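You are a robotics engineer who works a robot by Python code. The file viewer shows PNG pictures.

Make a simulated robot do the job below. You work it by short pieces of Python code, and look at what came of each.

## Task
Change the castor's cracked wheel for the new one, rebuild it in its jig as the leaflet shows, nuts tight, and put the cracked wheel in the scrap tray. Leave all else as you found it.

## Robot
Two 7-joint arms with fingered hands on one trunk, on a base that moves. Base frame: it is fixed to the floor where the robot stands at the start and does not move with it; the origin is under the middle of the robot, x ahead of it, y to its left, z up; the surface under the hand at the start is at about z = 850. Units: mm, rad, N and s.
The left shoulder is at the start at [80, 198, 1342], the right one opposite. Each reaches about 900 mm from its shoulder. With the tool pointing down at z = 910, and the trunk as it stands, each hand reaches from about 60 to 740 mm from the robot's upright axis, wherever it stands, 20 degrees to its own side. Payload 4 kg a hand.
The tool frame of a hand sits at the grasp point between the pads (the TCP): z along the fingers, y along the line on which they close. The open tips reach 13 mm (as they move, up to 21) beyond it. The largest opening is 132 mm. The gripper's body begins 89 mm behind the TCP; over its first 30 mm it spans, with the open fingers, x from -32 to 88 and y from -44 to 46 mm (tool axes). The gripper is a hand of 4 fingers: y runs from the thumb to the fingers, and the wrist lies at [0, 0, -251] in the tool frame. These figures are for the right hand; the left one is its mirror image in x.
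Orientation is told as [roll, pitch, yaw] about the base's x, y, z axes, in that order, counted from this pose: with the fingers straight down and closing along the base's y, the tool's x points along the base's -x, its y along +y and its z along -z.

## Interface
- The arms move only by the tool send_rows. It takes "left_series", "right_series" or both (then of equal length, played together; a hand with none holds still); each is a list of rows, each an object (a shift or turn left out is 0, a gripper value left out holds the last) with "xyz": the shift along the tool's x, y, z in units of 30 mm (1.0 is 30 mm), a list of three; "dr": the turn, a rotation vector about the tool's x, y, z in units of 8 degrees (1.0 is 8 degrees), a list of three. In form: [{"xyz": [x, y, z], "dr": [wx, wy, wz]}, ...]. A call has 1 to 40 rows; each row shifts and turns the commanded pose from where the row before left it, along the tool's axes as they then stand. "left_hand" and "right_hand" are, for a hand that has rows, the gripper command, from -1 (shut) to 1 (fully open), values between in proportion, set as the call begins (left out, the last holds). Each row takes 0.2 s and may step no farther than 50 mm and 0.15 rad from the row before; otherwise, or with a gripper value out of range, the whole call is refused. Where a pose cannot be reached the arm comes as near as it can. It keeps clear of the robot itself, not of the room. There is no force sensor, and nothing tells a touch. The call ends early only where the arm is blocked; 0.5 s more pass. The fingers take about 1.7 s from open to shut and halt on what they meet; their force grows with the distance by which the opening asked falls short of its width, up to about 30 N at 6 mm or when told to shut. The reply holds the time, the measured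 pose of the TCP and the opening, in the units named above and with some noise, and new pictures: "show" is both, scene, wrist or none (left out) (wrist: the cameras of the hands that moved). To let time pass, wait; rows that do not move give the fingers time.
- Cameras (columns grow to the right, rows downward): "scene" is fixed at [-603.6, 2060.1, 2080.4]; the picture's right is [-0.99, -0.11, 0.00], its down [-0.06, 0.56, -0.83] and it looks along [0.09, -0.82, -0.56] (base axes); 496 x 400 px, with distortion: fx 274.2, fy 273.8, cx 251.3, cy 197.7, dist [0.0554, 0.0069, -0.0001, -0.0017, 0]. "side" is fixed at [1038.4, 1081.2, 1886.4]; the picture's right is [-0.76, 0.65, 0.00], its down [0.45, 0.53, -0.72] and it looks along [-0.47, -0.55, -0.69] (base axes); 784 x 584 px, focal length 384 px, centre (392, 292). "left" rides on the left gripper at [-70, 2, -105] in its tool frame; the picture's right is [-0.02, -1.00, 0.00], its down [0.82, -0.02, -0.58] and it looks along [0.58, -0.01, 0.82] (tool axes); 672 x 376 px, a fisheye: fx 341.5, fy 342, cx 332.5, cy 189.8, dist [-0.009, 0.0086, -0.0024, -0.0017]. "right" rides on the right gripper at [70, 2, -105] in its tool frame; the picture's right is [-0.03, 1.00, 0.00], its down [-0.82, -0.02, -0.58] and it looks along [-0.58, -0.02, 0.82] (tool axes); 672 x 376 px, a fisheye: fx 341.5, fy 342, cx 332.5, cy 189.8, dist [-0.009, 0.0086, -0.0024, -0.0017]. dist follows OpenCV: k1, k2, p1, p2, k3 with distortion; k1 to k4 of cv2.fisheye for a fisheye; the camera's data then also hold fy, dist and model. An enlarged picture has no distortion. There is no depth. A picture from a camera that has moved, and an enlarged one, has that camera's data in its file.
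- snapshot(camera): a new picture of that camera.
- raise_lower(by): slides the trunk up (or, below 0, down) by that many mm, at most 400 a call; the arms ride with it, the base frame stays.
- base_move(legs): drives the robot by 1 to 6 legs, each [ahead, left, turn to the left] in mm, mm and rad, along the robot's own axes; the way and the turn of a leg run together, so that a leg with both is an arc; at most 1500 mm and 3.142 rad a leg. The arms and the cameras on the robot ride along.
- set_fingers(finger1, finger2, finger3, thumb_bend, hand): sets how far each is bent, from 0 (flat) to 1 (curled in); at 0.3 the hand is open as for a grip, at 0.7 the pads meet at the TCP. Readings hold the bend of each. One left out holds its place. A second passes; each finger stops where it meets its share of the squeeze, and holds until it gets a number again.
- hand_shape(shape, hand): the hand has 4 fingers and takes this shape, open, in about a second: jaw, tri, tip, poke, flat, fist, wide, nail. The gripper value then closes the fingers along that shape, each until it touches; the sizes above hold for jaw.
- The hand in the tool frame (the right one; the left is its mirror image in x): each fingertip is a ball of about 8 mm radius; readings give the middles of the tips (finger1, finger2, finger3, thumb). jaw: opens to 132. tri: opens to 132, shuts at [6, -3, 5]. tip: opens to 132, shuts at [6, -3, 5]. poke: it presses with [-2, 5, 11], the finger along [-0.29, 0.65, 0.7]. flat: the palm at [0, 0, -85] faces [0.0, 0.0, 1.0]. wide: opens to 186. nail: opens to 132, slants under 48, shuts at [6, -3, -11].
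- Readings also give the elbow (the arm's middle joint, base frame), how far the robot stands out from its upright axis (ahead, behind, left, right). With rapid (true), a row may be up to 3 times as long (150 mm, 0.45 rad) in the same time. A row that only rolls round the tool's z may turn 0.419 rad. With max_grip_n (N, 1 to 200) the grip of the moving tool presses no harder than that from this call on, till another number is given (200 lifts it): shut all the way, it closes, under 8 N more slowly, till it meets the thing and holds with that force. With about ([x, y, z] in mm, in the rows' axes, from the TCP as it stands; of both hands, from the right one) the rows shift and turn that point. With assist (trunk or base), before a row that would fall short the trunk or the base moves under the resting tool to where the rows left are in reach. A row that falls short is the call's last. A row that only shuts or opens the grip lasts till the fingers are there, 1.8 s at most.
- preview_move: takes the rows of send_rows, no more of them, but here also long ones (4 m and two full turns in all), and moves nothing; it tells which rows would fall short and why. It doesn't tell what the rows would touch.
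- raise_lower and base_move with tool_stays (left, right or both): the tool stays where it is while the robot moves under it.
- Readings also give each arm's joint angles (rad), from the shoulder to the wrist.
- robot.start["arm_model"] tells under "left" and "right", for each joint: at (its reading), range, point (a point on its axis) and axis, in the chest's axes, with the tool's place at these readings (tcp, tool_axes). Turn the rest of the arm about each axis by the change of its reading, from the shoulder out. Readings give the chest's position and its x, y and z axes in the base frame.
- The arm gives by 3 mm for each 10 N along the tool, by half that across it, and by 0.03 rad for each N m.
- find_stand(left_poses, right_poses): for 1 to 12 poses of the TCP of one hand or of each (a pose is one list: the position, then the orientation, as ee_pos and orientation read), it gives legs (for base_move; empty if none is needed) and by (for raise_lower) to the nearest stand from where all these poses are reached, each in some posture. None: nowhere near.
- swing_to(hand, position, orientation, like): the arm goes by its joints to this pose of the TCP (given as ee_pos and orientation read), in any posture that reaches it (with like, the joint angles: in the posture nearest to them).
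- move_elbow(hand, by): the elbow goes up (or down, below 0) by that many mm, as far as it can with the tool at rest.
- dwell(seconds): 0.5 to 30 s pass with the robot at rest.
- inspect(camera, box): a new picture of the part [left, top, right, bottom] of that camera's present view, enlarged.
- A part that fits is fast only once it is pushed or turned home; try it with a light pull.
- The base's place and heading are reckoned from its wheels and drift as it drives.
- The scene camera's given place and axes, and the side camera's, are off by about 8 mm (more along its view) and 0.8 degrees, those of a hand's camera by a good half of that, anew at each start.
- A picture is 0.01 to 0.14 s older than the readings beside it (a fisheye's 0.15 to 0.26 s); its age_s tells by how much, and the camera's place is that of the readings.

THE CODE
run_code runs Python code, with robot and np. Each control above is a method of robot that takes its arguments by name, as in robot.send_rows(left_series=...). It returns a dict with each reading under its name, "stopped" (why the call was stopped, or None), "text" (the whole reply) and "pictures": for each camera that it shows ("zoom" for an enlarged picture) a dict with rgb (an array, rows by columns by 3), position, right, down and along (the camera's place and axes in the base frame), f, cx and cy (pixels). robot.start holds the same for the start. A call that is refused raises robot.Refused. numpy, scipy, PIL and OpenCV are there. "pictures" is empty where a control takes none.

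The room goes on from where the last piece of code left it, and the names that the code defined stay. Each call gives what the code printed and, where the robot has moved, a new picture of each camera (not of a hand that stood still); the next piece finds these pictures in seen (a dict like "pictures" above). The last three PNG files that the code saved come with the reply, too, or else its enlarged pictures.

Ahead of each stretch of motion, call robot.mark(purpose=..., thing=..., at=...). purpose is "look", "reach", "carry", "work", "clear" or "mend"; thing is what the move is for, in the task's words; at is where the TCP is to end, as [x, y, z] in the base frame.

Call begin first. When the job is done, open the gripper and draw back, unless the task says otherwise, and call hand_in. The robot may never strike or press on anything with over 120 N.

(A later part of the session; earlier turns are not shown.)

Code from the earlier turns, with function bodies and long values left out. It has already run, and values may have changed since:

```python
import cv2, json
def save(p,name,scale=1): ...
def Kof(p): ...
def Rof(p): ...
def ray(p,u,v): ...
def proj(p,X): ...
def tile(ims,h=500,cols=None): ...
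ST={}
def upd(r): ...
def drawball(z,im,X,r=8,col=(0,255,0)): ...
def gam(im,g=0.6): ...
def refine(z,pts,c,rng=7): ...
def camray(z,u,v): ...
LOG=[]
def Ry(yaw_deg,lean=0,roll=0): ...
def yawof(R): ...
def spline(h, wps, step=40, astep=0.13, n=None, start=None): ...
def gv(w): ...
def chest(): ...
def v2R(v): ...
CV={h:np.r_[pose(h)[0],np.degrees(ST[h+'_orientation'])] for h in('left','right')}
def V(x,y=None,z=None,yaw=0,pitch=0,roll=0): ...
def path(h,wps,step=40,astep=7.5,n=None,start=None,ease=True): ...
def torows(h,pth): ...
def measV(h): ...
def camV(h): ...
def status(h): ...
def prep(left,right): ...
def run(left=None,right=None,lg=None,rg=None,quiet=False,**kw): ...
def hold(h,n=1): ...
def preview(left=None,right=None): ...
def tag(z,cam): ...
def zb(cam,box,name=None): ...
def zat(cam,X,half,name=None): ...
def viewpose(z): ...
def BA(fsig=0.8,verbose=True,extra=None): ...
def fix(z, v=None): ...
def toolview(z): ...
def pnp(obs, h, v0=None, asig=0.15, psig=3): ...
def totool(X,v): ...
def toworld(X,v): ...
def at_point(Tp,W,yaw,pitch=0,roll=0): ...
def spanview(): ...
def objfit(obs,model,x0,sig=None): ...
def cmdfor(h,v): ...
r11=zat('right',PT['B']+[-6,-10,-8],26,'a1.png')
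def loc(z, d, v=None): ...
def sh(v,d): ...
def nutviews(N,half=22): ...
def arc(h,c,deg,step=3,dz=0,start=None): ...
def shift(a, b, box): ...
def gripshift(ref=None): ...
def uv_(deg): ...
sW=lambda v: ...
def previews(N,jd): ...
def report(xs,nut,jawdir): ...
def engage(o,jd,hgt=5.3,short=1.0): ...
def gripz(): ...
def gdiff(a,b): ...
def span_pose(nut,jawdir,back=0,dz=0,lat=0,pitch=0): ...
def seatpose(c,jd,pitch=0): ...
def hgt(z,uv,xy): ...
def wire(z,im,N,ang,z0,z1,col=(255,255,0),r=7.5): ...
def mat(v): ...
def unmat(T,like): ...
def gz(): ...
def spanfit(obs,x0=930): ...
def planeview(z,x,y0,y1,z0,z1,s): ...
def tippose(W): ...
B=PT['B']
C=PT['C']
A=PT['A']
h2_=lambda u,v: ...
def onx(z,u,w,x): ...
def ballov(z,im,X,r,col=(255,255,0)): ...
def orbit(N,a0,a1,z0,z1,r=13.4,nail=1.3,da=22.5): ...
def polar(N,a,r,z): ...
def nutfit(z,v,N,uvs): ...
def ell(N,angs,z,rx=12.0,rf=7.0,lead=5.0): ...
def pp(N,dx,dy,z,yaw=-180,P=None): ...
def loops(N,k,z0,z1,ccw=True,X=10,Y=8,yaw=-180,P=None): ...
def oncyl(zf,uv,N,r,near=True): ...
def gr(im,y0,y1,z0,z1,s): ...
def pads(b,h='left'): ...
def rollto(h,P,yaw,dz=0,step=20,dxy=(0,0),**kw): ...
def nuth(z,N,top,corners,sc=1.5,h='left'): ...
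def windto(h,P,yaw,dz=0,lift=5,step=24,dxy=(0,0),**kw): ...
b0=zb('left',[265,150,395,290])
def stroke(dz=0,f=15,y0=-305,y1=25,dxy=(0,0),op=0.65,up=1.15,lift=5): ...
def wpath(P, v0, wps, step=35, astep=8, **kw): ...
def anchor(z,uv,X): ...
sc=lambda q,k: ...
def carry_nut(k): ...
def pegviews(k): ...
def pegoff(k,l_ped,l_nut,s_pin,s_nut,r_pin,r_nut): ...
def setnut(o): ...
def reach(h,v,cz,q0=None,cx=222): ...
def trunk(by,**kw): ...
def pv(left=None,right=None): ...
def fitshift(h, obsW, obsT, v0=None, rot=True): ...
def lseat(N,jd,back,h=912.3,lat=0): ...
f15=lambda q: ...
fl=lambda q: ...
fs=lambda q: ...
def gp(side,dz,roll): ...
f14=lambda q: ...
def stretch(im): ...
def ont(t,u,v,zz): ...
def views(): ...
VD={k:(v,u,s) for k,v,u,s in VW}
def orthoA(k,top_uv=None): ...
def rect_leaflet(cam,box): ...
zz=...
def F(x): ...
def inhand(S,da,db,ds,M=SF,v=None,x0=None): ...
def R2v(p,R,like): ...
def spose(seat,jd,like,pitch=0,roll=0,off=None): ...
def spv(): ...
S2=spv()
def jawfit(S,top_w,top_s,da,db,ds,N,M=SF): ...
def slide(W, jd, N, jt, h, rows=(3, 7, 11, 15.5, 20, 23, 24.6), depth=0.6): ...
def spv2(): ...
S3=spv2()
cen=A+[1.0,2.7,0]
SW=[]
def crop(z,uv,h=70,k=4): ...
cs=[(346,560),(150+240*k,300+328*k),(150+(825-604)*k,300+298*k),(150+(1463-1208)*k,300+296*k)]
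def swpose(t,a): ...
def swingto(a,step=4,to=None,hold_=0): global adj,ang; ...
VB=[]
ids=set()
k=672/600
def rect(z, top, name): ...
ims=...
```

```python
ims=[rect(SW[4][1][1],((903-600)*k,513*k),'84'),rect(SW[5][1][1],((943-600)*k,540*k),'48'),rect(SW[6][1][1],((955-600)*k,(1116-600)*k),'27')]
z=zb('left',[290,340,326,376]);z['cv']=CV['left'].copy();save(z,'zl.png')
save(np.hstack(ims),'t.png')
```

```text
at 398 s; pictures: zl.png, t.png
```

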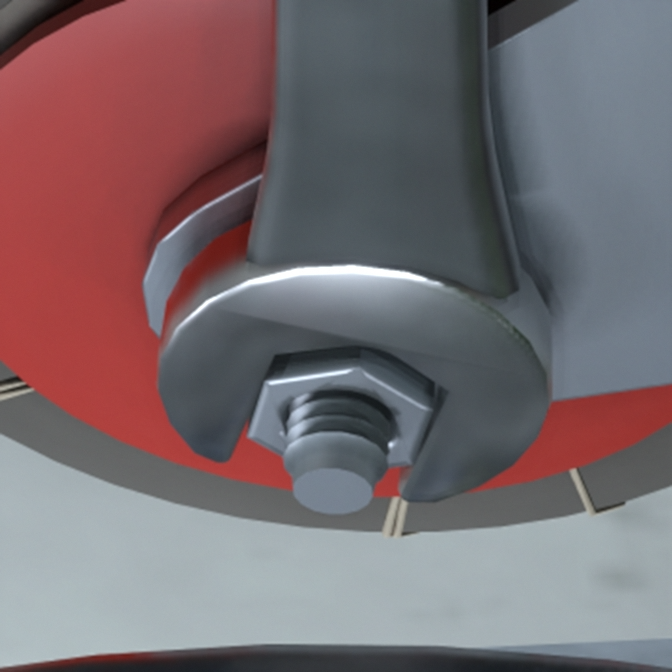

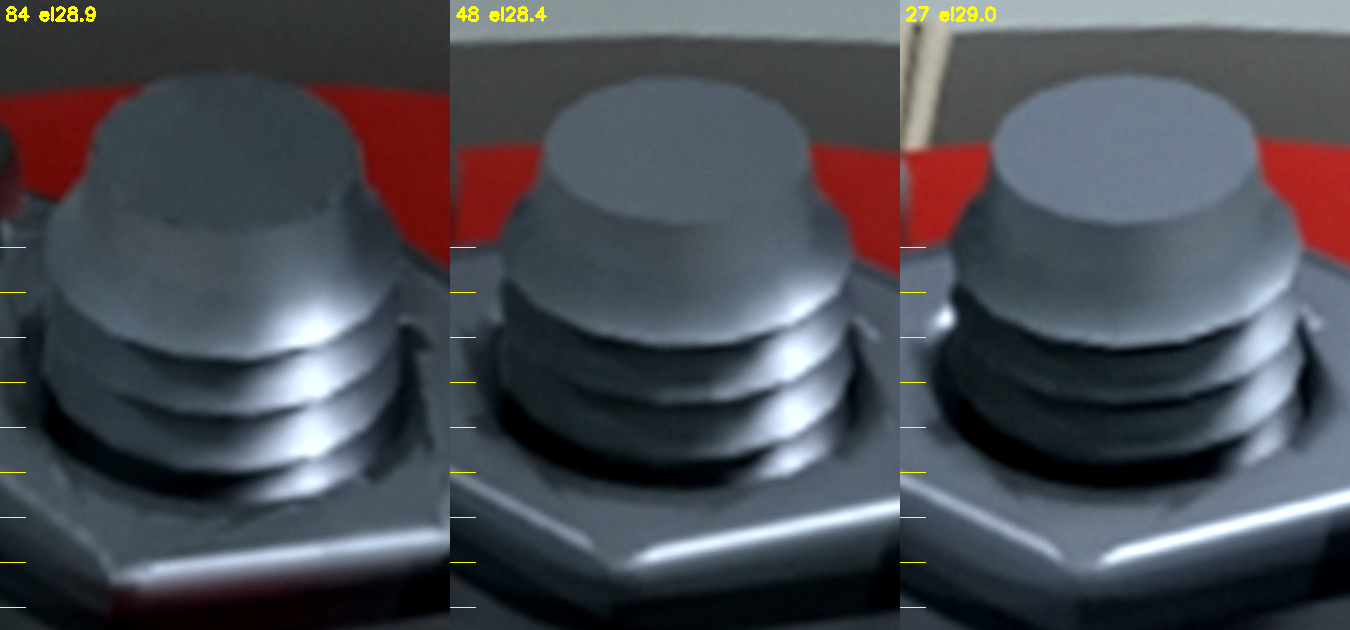

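```python
swingto(-6,5.5,[1.0,-0.5,-7],1)
s=SW[-1][1];save(tile([gam(s[0]['rgb']),gam(s[1]['rgb']),gam(s[2]['rgb'][130:460,220:550])],600),'zl.png')
```

```text
399.7 ang -6 tang -1.0 rad 0.5 dz -2.3 rot [-0.15  0.05  0.49] [[-17.8, 16.7, 6.7], [18.1, 15.1, 8.0], [17.4, -8.8, 4.9], [-17.6, -14.3, 4.8]]
at 400 s; pictures: scene, left, side, zl.png
```

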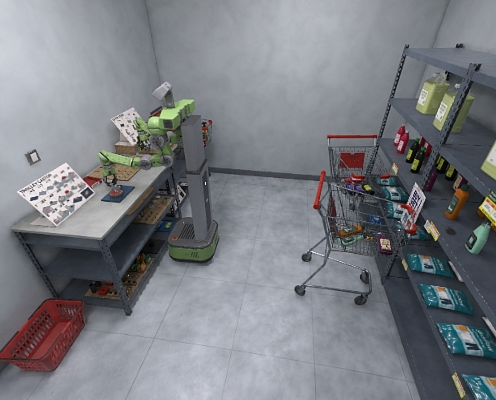

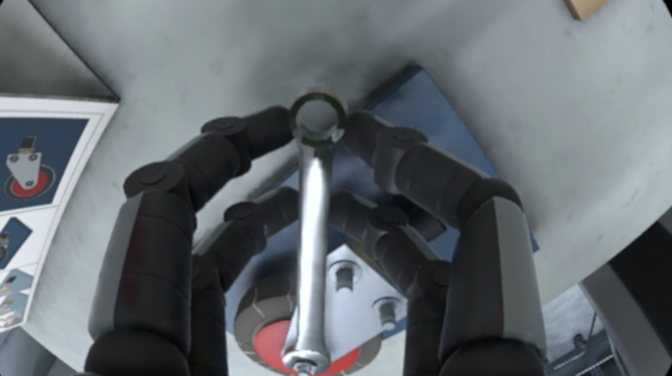

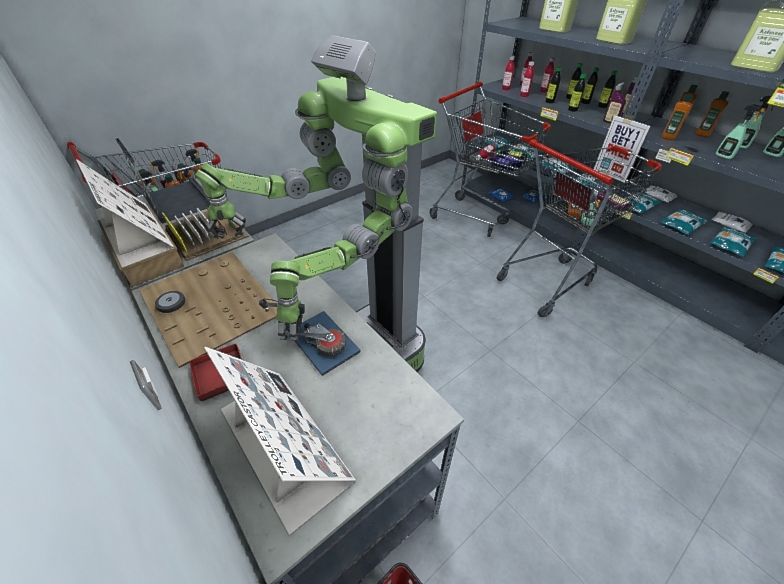

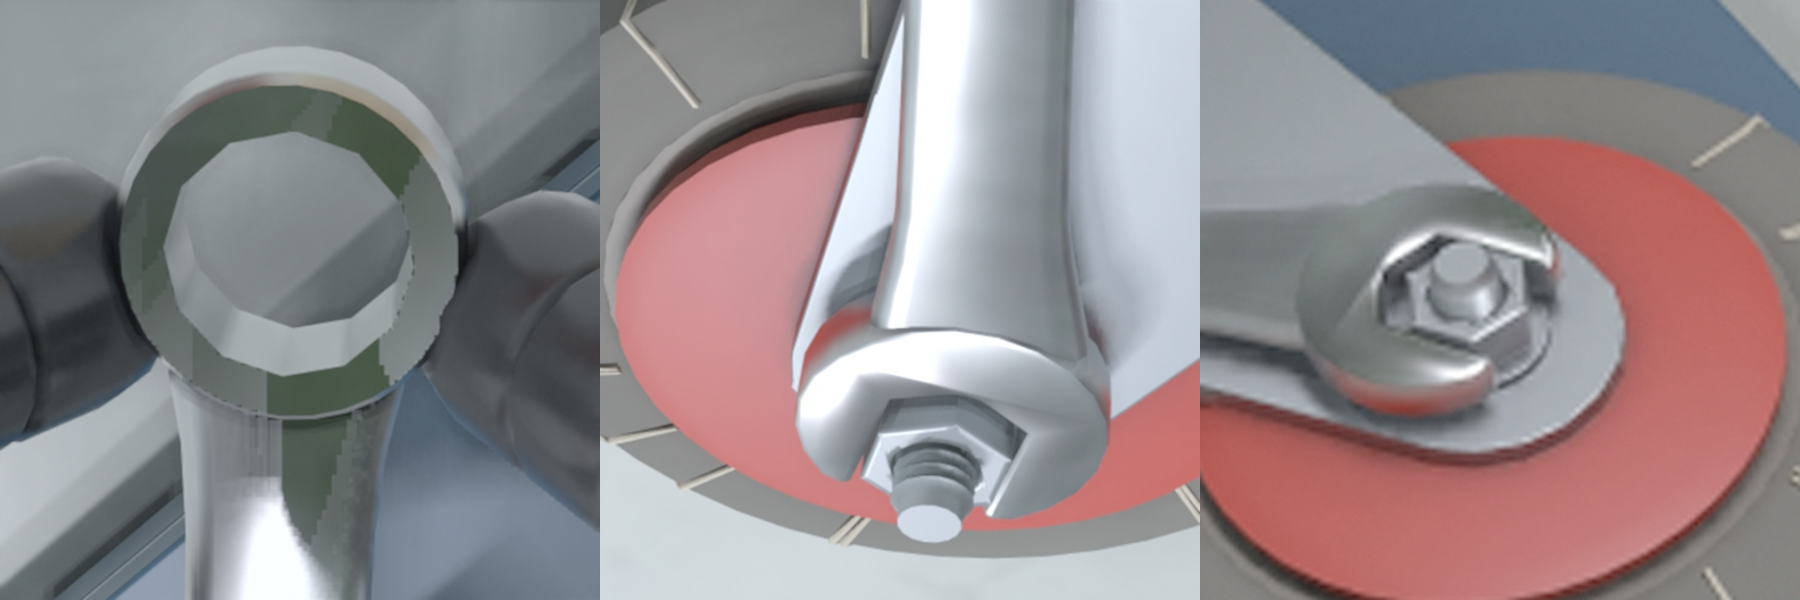

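```python
ims=[rect(S3[1],(346,560),'0 start'),rect(SW[7][1][1],((929-600)*k,523*k),'-6 end'),rect(SW[6][1][1],((955-600)*k,(1116-600)*k),'27 back'),rect(SW[1][1][1],cs[2],'24 out')]
save(cv2.resize(np.hstack(ims),None,fx=1.1,fy=1.1),'t.png')
```

```text
at 400 s; pictures: t.png
```

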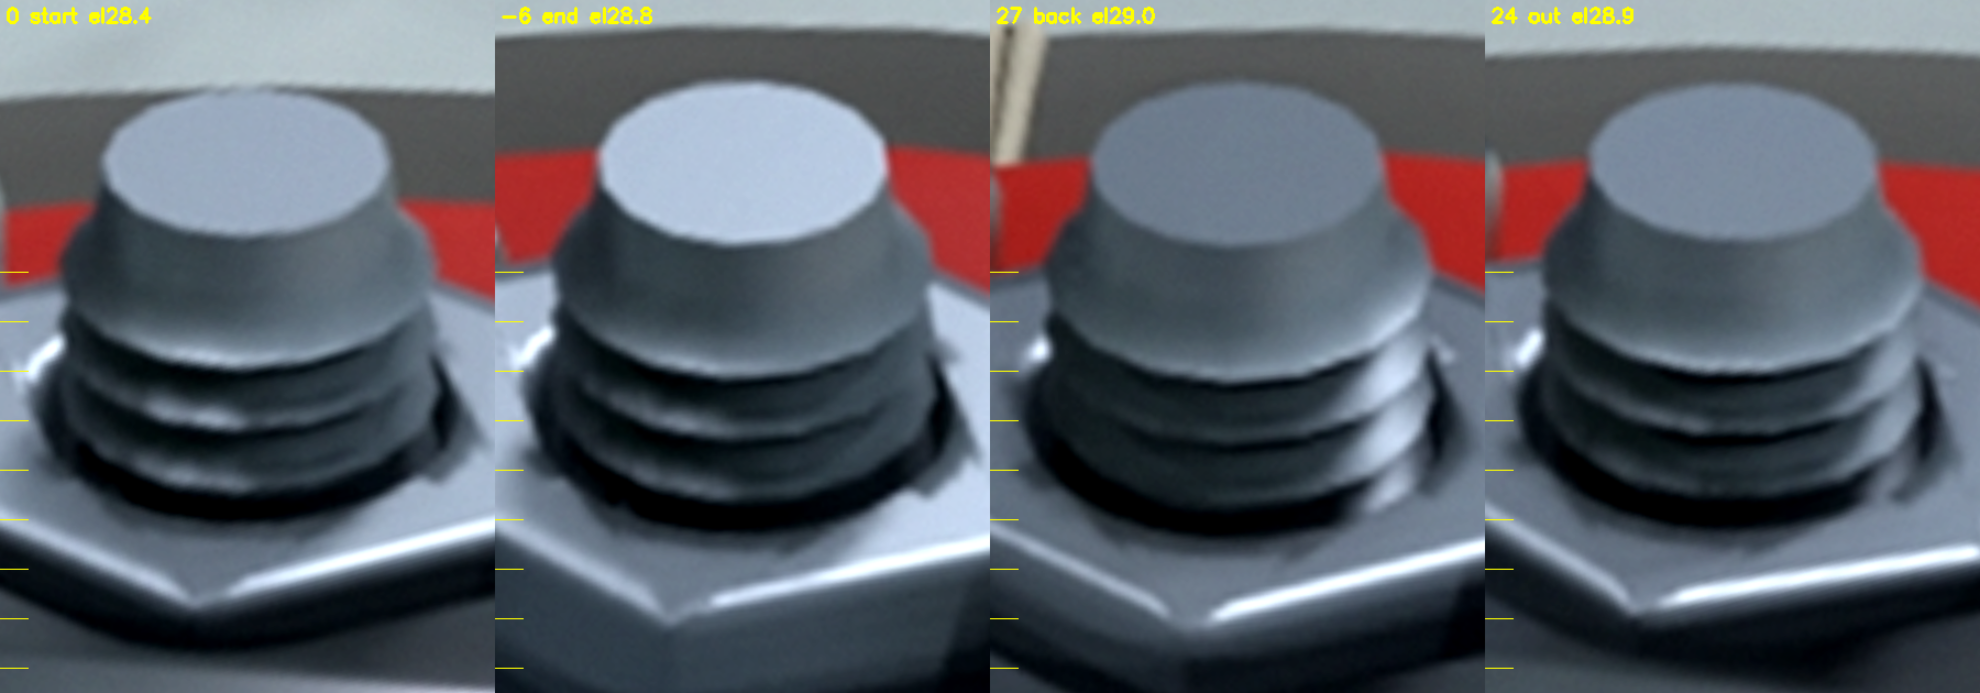

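```python
def tug(deg,n,c2,pre=None,rapid=True):
    # swing about the upright axis through c2, by the 'about' control
    v=CV['left'].copy();R=v2R(v);ab=totool(np.r_[c2[:2],v[2]],v);w=R.T@np.array([0,0,1.])
    rows=[{'xyz':[0,0,0],'dr':list(w*d/8)} for d in (np.ones(n)*deg/n)]+[{'xyz':[0,0,0],'dr':[0,0,0]}]
    r=upd(robot.send_rows(left_series=rows,about=[float(a) for a in ab],rapid=rapid));LOG.append(r['text'])
    CV['left']=arc('left',c2,deg,999,start=v)[-1]
    if r['stopped'] or 'now the measured' in r['text']: print('!!',r['text']);CV['left']=measV('left')
    print(ST['time_s'],status('left'),ST['left_fingertips'])
swingto(-7,5,[-2.3,-0.5,-7])
cen2=cen+[6,3,0]
print(pv(left=arc('left',cen2,100,7)))
robot.mark(purpose='work',thing='axle nut',at=list(arc('left',cen2,100,999)[-1][:3]))
tug(100,4,cen2)
s=spv2();SW.append((93,s));save(tile([gam(s[0]['rgb']),gam(s[1]['rgb']),gam(s[2]['rgb'][130:460,220:550])],600),'zl.png')
```

```text
400.3 ang -7 tang -0.5 rad 0.9 dz -1.6 rot [ 0.02 -0.07  0.51] [[-17.8, 16.7, 6.7], [18.1, 15.1, 8.0], [17.4, -8.8, 4.9], [-17.6, -14.3, 4.8]]
every row is in reach
True
401.8 l cmd [759.4 436.9 913.4   1.9  -5.7  53.2] err [-1.84 -3.62 -3.39  0.07 -0.07  0.38] camerr [-1.1  -4.29 -3.63 -0.04 -0.13  0.5 ] w 15.1 q [0.442, 0.086, 1.354, 0.281, 0.597, -2.019, 2.733] chestz 1305.6 [[-18.4, 15.6, 7.2], [18.4, 16.6, 8.2], [18.1, -8.0, 4.5], [-20.2, -13.8, 6.0]]
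at 402 s; pictures: scene, left, side, zl.png
```

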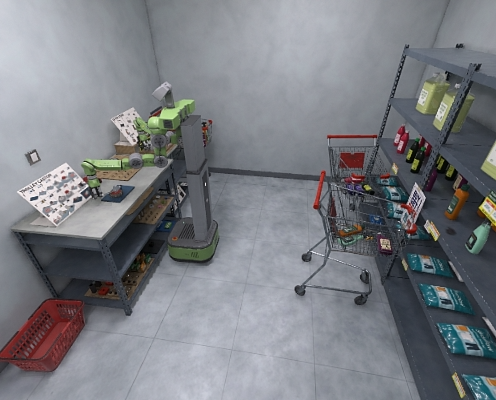

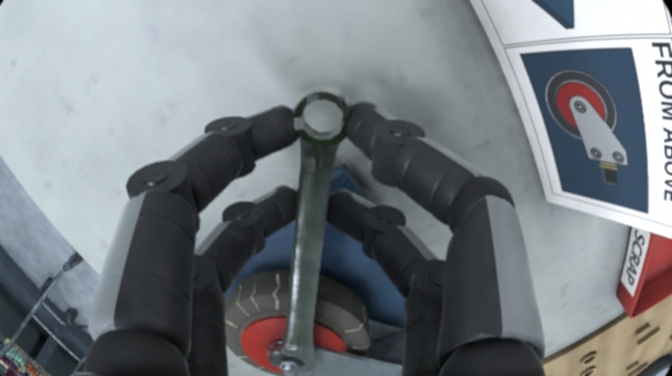

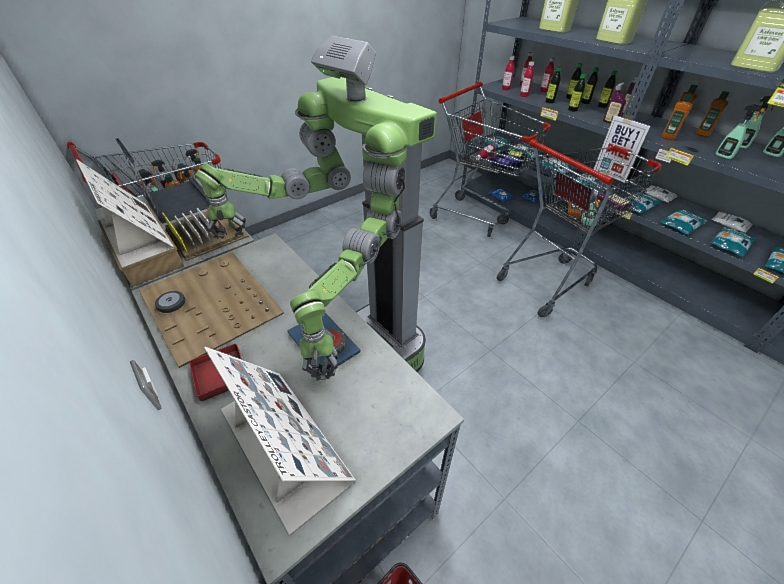

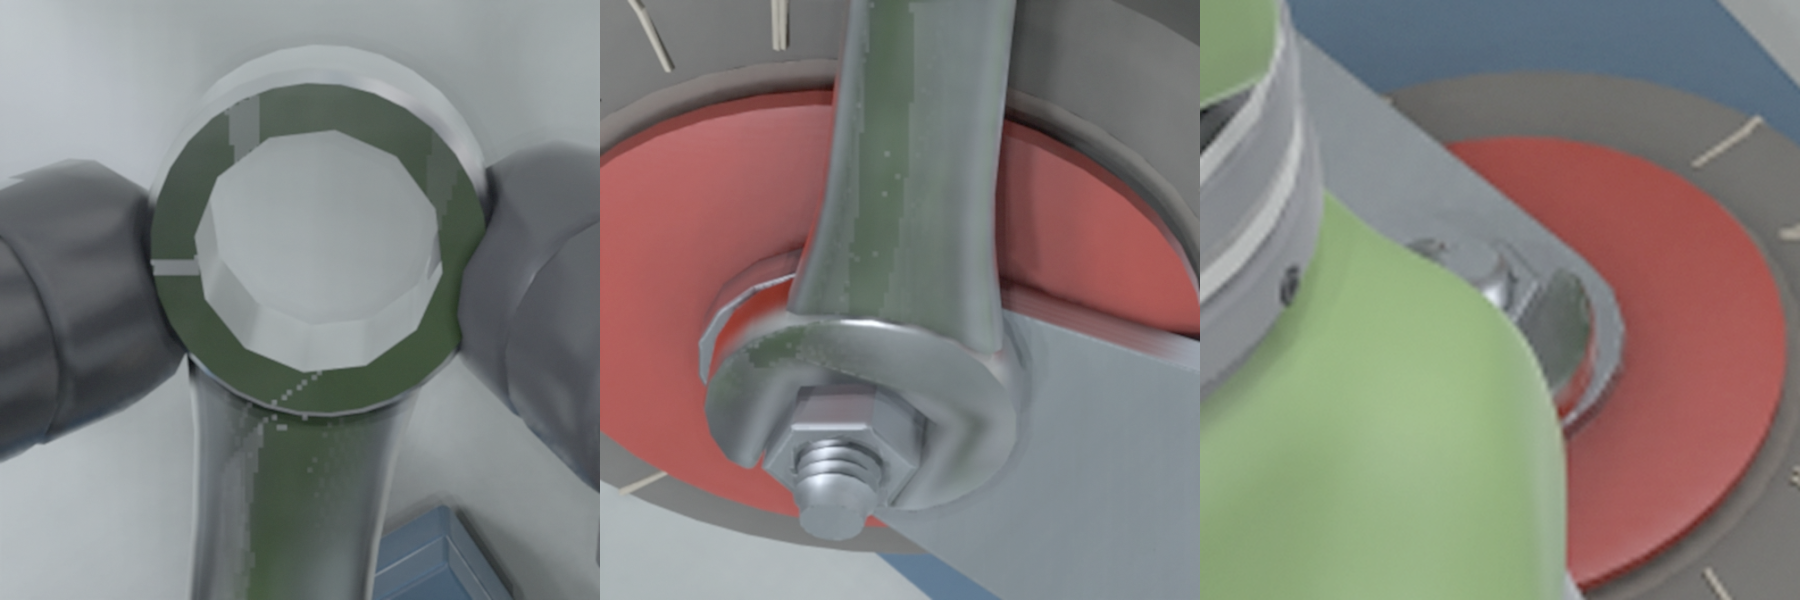

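```python
z=zb('left',[272,340,308,376]);z['cv']=CV['left'].copy();save(gam(z['rgb']),'zl.png')
ims=[rect(S3[1],(346,560),'0 start'),rect(SW[4][1][1],((903-600)*k,513*k),'84 slow'),rect(SW[8][1][1],((833-600)*k,521*k),'93 tug')]
save(cv2.resize(np.hstack(ims),None,fx=1.3,fy=1.3),'t.png')
```

```text
at 402 s; pictures: zl.png, t.png
```

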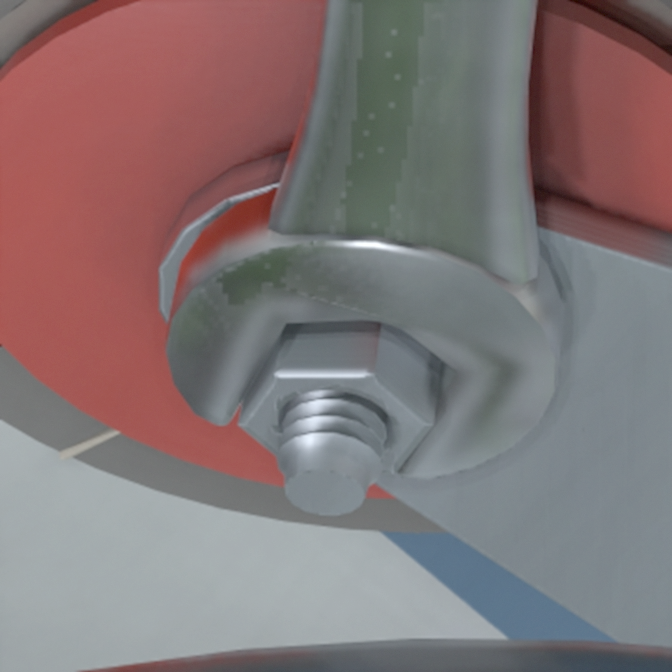

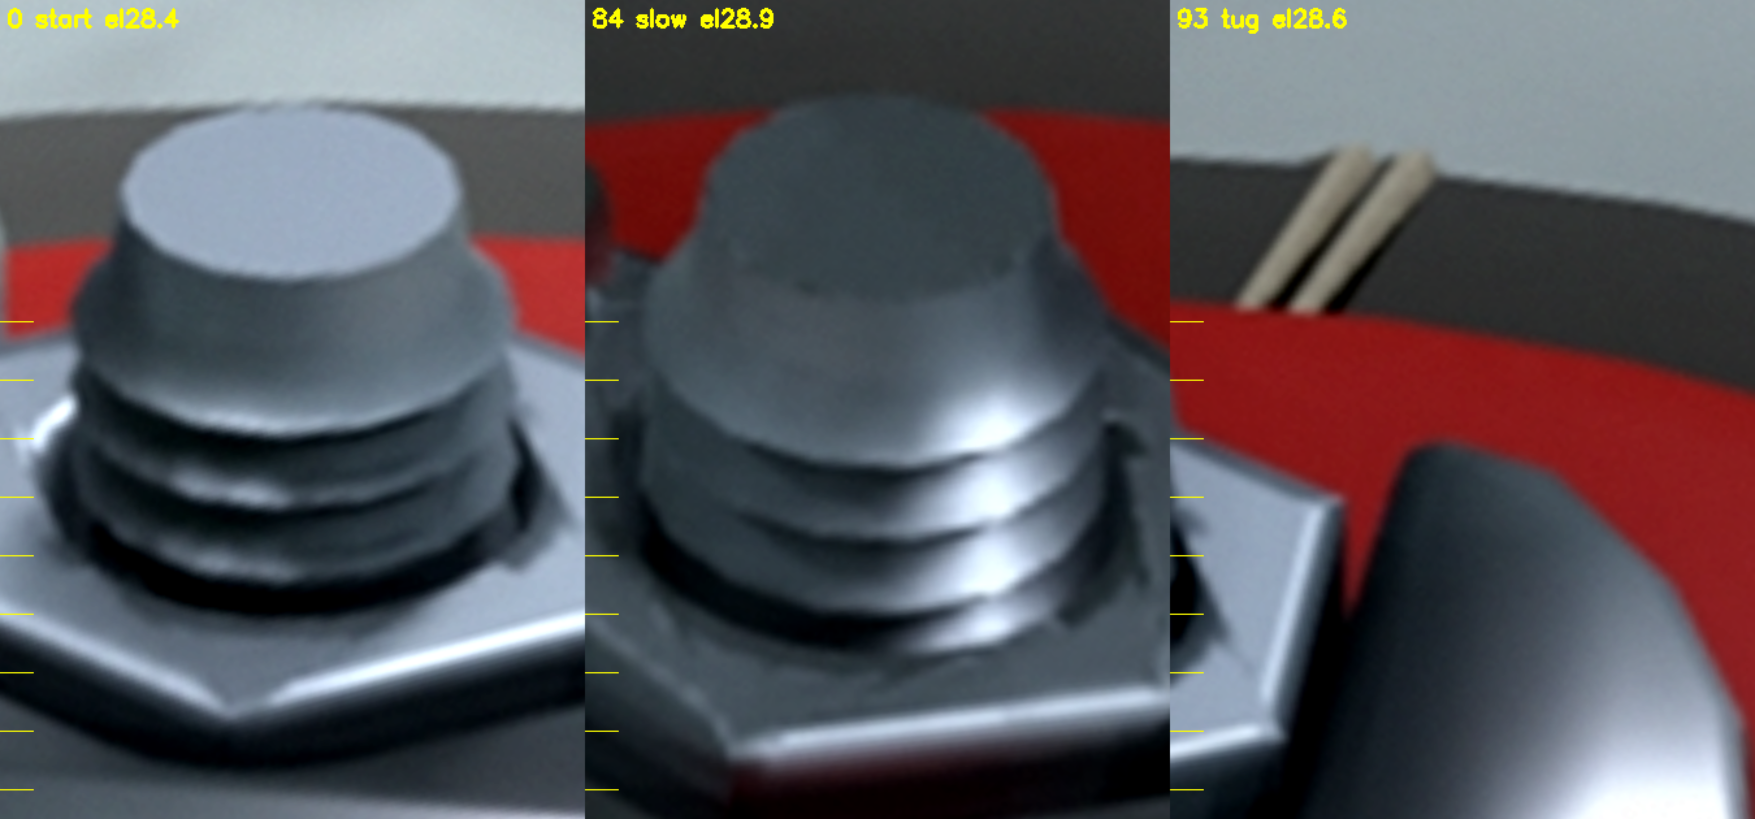

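```python
ims=[rect(SW[4][1][1],((903-600)*k,513*k),'84 slow'),rect(SW[-1][1][1],((833-600)*k,521*k),'93 tug'),rect(z,(325,493),'93 tug')]
save(cv2.resize(np.hstack(ims),None,fx=1.3,fy=1.3),'t.png')
```

```text
at 402 s; pictures: t.png
```

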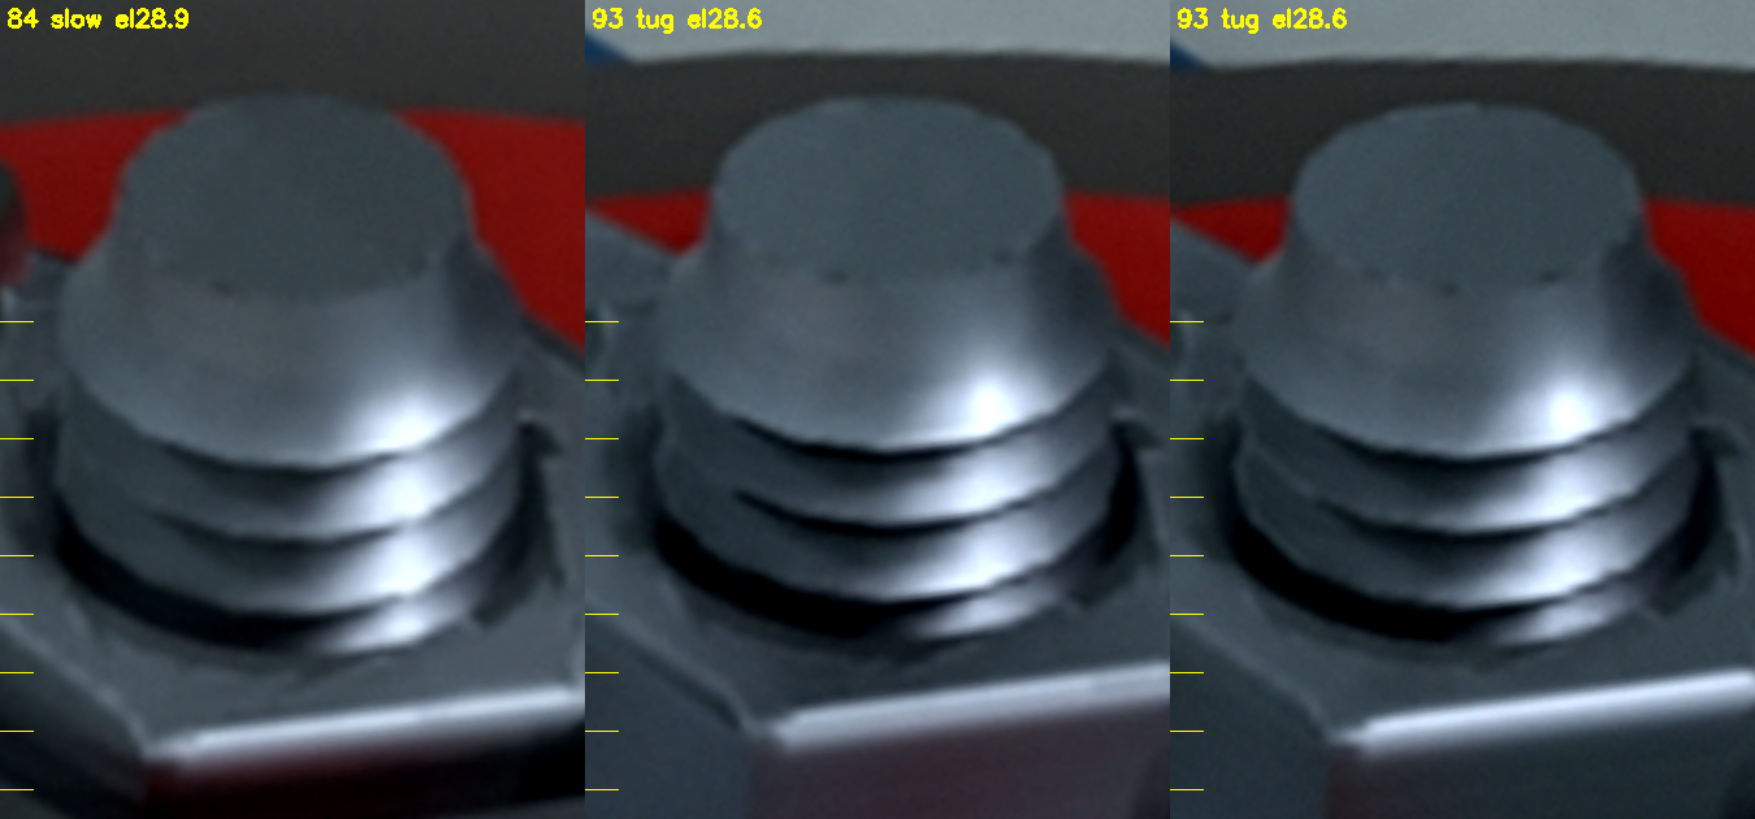

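```python
print([a for a,s in SW])
from scipy import ndimage as ndi
def topface(z,top):
    v=z['cv'].copy();zf=fix(z,v);d=ray(zf,*top);o=A-zf['position'];zf['position']=zf['position']+o-d*(o@d)
    s=40;O=A+[-4.5,4.5,0];M=np.c_[np.array([1/s,0,0]),np.array([0,-1/s,0]),O-zf['position']]
    im=cv2.warpPerspective(z['rgb'],Kof(zf)@Rof(zf)@M,(9*s,9*s),flags=cv2.INTER_CUBIC|cv2.WARP_INVERSE_MAP)
    g=im.astype(float);c=np.array([4.5*s,4.5*s]);th=np.radians(np.arange(360));rr=np.arange(2.3,3.6,.01)*s
    for it in range(3):
        X=c[0]+np.outer(np.cos(th),rr);Y=c[1]-np.outer(np.sin(th),rr)
        P=np.stack([ndi.map_coordinates(ndi.gaussian_filter(g[...,i],2),[Y,X],order=1) for i in range(3)],-1)
        G=np.linalg.norm(np.gradient(P,axis=1),axis=2);G=ndi.gaussian_filter(G,(1,3),mode='wrap');r=rr[G.argmax(1)];w=np.minimum(G.max(1),np.median(G.max(1)))
        Bm=np.c_[np.ones(360),np.cos(th),np.sin(th),np.cos(2*th),np.sin(2*th)];ww=w.copy()
        for j in range(5):
            co=np.linalg.lstsq(Bm*ww[:,None],r*ww,rcond=None)[0];res=r-Bm@co;ww=w/(1+(res/3)**2)
        c+=[co[1],-co[2]]
    res=np.clip(res,-3,3)*ww/ww.mean()
    H={n:(res*np.exp(1j*n*th)).mean() for n in (12,14,16,18,20,24,28,32)}
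    return im,H
items=[('0',S3[1],(346,560)),('12',SW[0][1][1],cs[1]),('24',SW[1][1][1],cs[2]),('36',SW[2][1][1],cs[3]),('54',SW[3][1][1],((927-600)*k,511*k)),('48b',SW[5][1][1],((943-600)*k,540*k)),('27b',SW[6][1][1],((955-600)*k,516*k)),('-6',SW[7][1][1],((929-600)*k,523*k))]
ims=[]
for nm,z_,tp in items:
    im,H=topface(z_,tp);ims.append(stretch(im));print(nm,{n:(round(abs(h),2),round(np.degrees(np.angle(h))/n%(360/n),1)) for n,h in H.items() if abs(h)>.12})
save(np.vstack([np.hstack(ims[:4]),np.hstack(ims[4:])]),'t.png')
```

```text
[12, 24, 36, 54, 84, 48, 27, -6, -7, 93]
0 {16: (np.float64(0.37), np.float64(16.7))}
12 {12: (np.float64(0.19), np.float64(13.4)), 16: (np.float64(0.25), np.float64(22.1))}
24 {16: (np.float64(0.32), np.float64(9.2))}
36 {14: (np.float64(0.24), np.float64(7.5)), 16: (np.float64(0.35), np.float64(1.6))}
54 {16: (np.float64(0.25), np.float64(0.6)), 18: (np.float64(0.23), np.float64(3.6))}
48b {14: (np.float64(0.13), np.float64(1.4)), 16: (np.float64(0.4), np.float64(20.2)), 18: (np.float64(0.15), np.float64(17.8))}
27b {16: (np.float64(0.32), np.float64(2.6))}
-6 {16: (np.float64(0.35), np.float64(11.2))}
at 402 s; pictures: t.png
```

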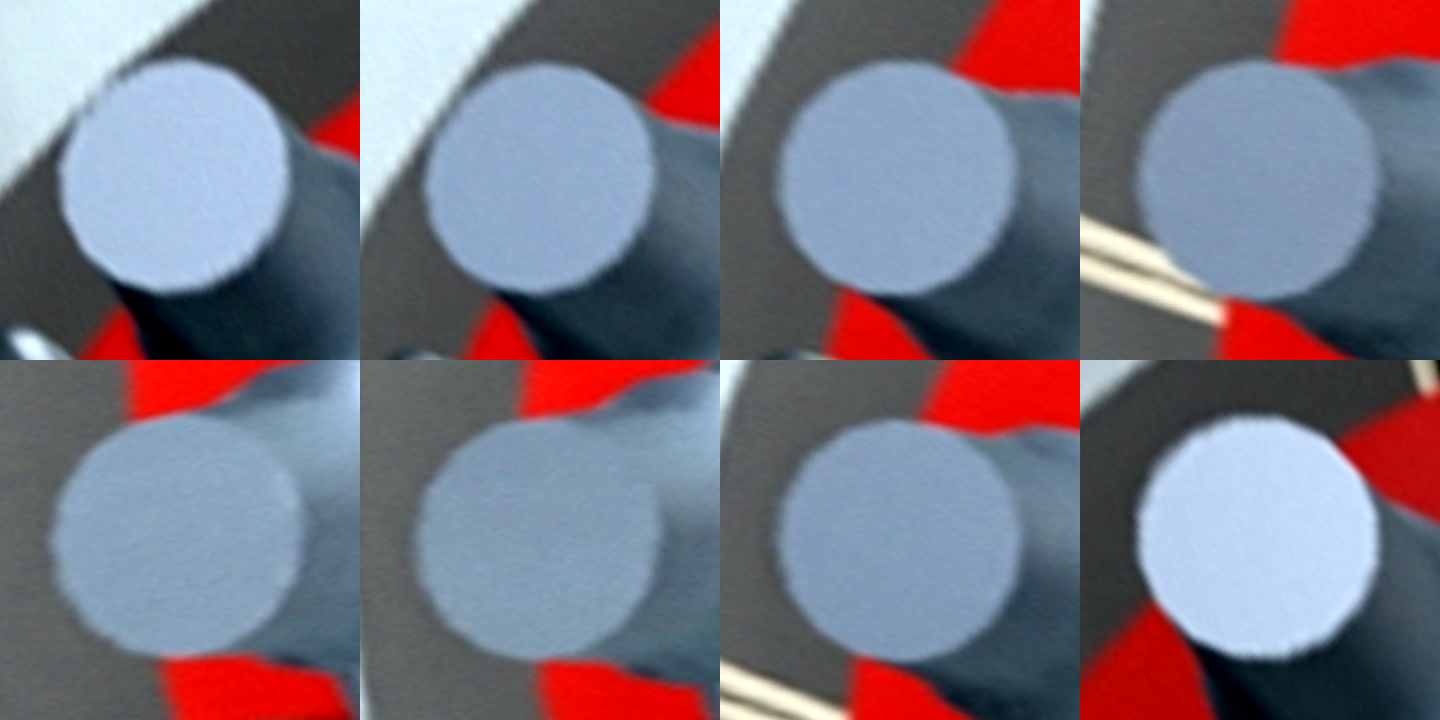

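```python
def topface2(z,N,top=None,v=None):
    zf=dict(z)
    if top is None: top=proj(zf,N)
    d=ray(zf,*top);o=N-zf['position'];zf['position']=zf['position']+o-d*(o@d)
    s=40;O=N+[-6,6,0];M=np.c_[np.array([1/s,0,0]),np.array([0,-1/s,0]),O-zf['position']]
    return cv2.warpPerspective(z['rgb'],Kof(zf)@Rof(zf)@M,(12*s,12*s),flags=cv2.INTER_CUBIC|cv2.WARP_INVERSE_MAP)
def phase16(im,c,s=40):
    g=im.astype(float);c=np.array(c,float);th=np.radians(np.arange(360));rr=np.arange(2.3,3.6,.01)*s
    gs=[ndi.gaussian_filter(g[...,i],2) for i in range(3)]
    for it in range(4):
        X=c[0]+np.outer(np.cos(th),rr);Y=c[1]-np.outer(np.sin(th),rr)
        P=np.stack([ndi.map_coordinates(a,[Y,X],order=1) for a in gs],-1)
        G=np.linalg.norm(np.gradient(P,axis=1),axis=2);G=ndi.gaussian_filter(G,(1,3),mode='wrap');r=rr[G.argmax(1)];w=np.minimum(G.max(1),np.median(G.max(1)))
        Bm=np.c_[np.ones(360),np.cos(th),np.sin(th),np.cos(2*th),np.sin(2*th)];ww=w.copy()
        for j in range(5):
            co=np.linalg.lstsq(Bm*ww[:,None],r*ww,rcond=None)[0];res=r-Bm@co;ww=w/(1+(res/3)**2)
        c+=[co[1],-co[2]]
    h=(np.clip(res,-3,3)*ww/ww.mean()*np.exp(16j*th)).mean();return round(abs(h),2),round(np.degrees(np.angle(h))/16%22.5,1),c.round()
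TT=[('A l5',topface2(VD['l5'][0],A)),('A n1',topface2(VD['n1[0]'][0],A)),('A n2',topface2(VD['n2[0]'][0],A)),('A al',topface2(VD['al'][0],A)),('B r11',topface2(r11,B)),('C r11',topface2(r11,C)),('B b0',topface2(b0,B)),('C now',topface2(fix(S2[1],S2[1]['cv']),C,(643,135)))]
ims=[]
for nm,im in TT:
    im=stretch(im).copy();cv2.putText(im,nm,(5,20),0,.6,(255,255,0),2);ims.append(im)
save(np.vstack([np.hstack(ims[:4]),np.hstack(ims[4:])]),'t.png')
```

```text
at 402 s; pictures: t.png
```

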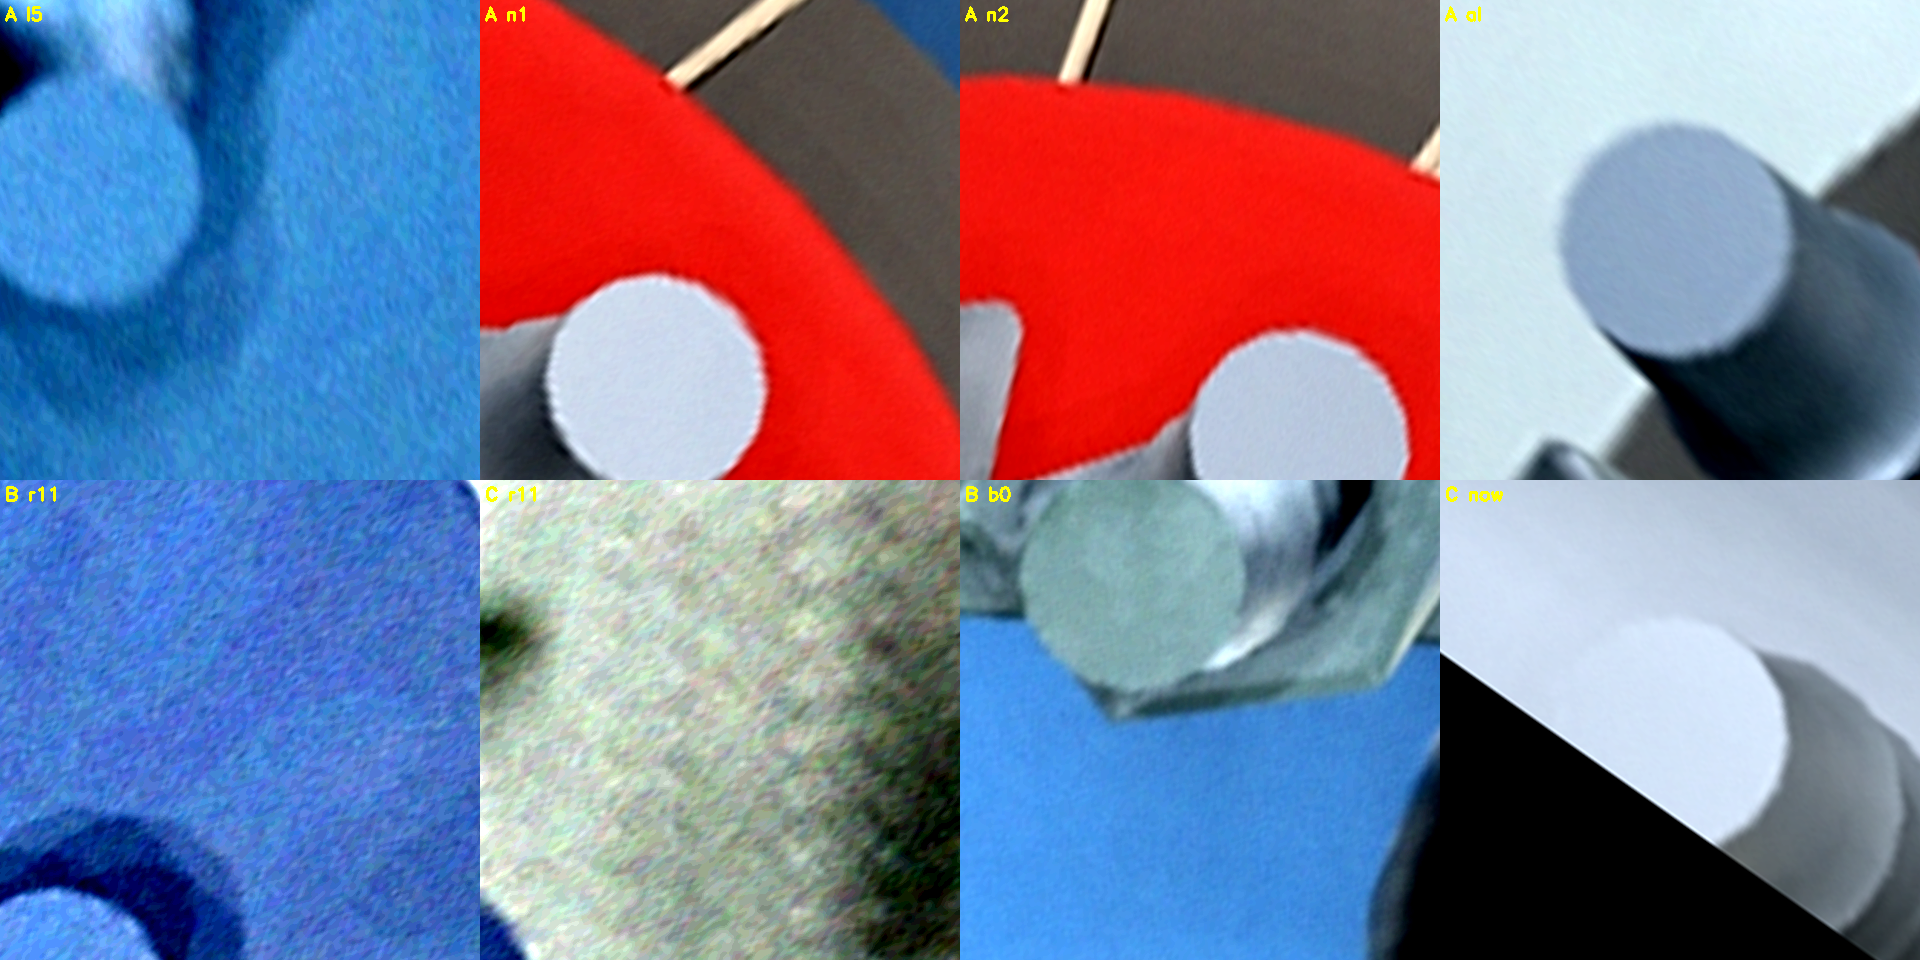

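```python
srcs=[('A l5',VD['l5'][0],A,(85,192)),('A n1',VD['n1[0]'][0],A,(657-480,385)),('A n2',VD['n2[0]'][0],A,(1300-960,440)),('A al',VD['al'][0],A,(1676-1440,240)),('B r11',r11,B,(55,995-480)),('C r11',r11,C,(-60,530)),('B b0',b0,B,(1133-960,575-480))]
ims=[]
for nm,z_,N,c in srcs:
    X=N+[(c[0]-240)/40,-(c[1]-240)/40,0];im=topface2(z_,N,proj(z_,X));print(nm,phase16(im,(240,240)));ims.append(stretch(im))
print('C now',phase16(TT[-1][1],(240,250)))
for nm,N in (('B',B),('C',C)):
    z_=zat('left',N,10);print(nm,proj(z_,N)); 
zz=zb('left',[340,330,420,376]);save(gam(zz['rgb']),'zl.png')
save(np.vstack([np.hstack(ims[:4]),np.hstack(ims[4:]+[ims[0]*0])]),'t.png')
```

```text
A l5 (np.float64(0.07), np.float64(14.7), array([239., 237.]))
A n1 (np.float64(0.29), np.float64(20.5), array([239., 239.]))
A n2 (np.float64(0.36), np.float64(16.0), array([239., 242.]))
A al (np.float64(0.29), np.float64(1.6), array([239., 240.]))
B r11 (np.float64(0.15), np.float64(19.6), array([243., 241.]))
C r11 (np.float64(0.35), np.float64(21.4), array([243., 221.]))
B b0 (np.float64(0.27), np.float64(1.8), array([243., 244.]))
C now (np.float64(0.24), np.float64(20.5), array([236., 251.]))
Traceback (most recent call last):
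  File "code215", line 7, in <module>
    z_=zat('left',N,10);print(nm,proj(z_,N));
  File "code19", line 8, in zat
    def zat(cam,X,half,name=None): return tag(_zat(cam,X,half,name),cam)
                                              ~~~~^^^^^^^^^^^^^^^^^
  File "code13", line 18, in zat
    z=zoom(cam,box,name); z['cam']=cam
  File "code2", line 3, in zoom
    r=robot.inspect(camera=cam,box=[int(round(b)) for b in box]); p=r['pictures']['zoom']
Refused: 402 is not a number from 0 to 376
at 402 s; pictures: none, as the robot has not moved
```

```python
robot.mark(purpose='reach',thing='axle bolt',at=[666,339,925])
upd(robot.hand_shape(shape='poke',hand='right'));print(ST['time_s'],ST['right_fingertips'],ST['right_bend'],ST['left_elbow'],ST['left_fingertips'])
zr=robot.snapshot(camera='right')['pictures']['right'];zs2=zat('side',np.array([700,-300,1030]),90);zc=zat('scene',np.array([700,-300,1030]),100)
save(gam(zr['rgb']),'r.png');save(tile([gam(zs2['rgb']),gam(zc['rgb'])],584),'t.png')
```

```text
403.4 [[17.3, 8.9, -29.7], [-18.0, 10.0, -32.0], [-17.8, -10.2, -30.4], [1.0, 2.1, 6.0]] [0.8, 0.81, 0.8, 0.31] [468.0, 278.0, 1150.0] [[-18.4, 15.6, 7.2], [18.4, 16.6, 8.2], [18.1, -8.0, 4.5], [-20.2, -13.8, 6.0]]
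at 403 s; pictures: scene, right, side, r.png, t.png
```

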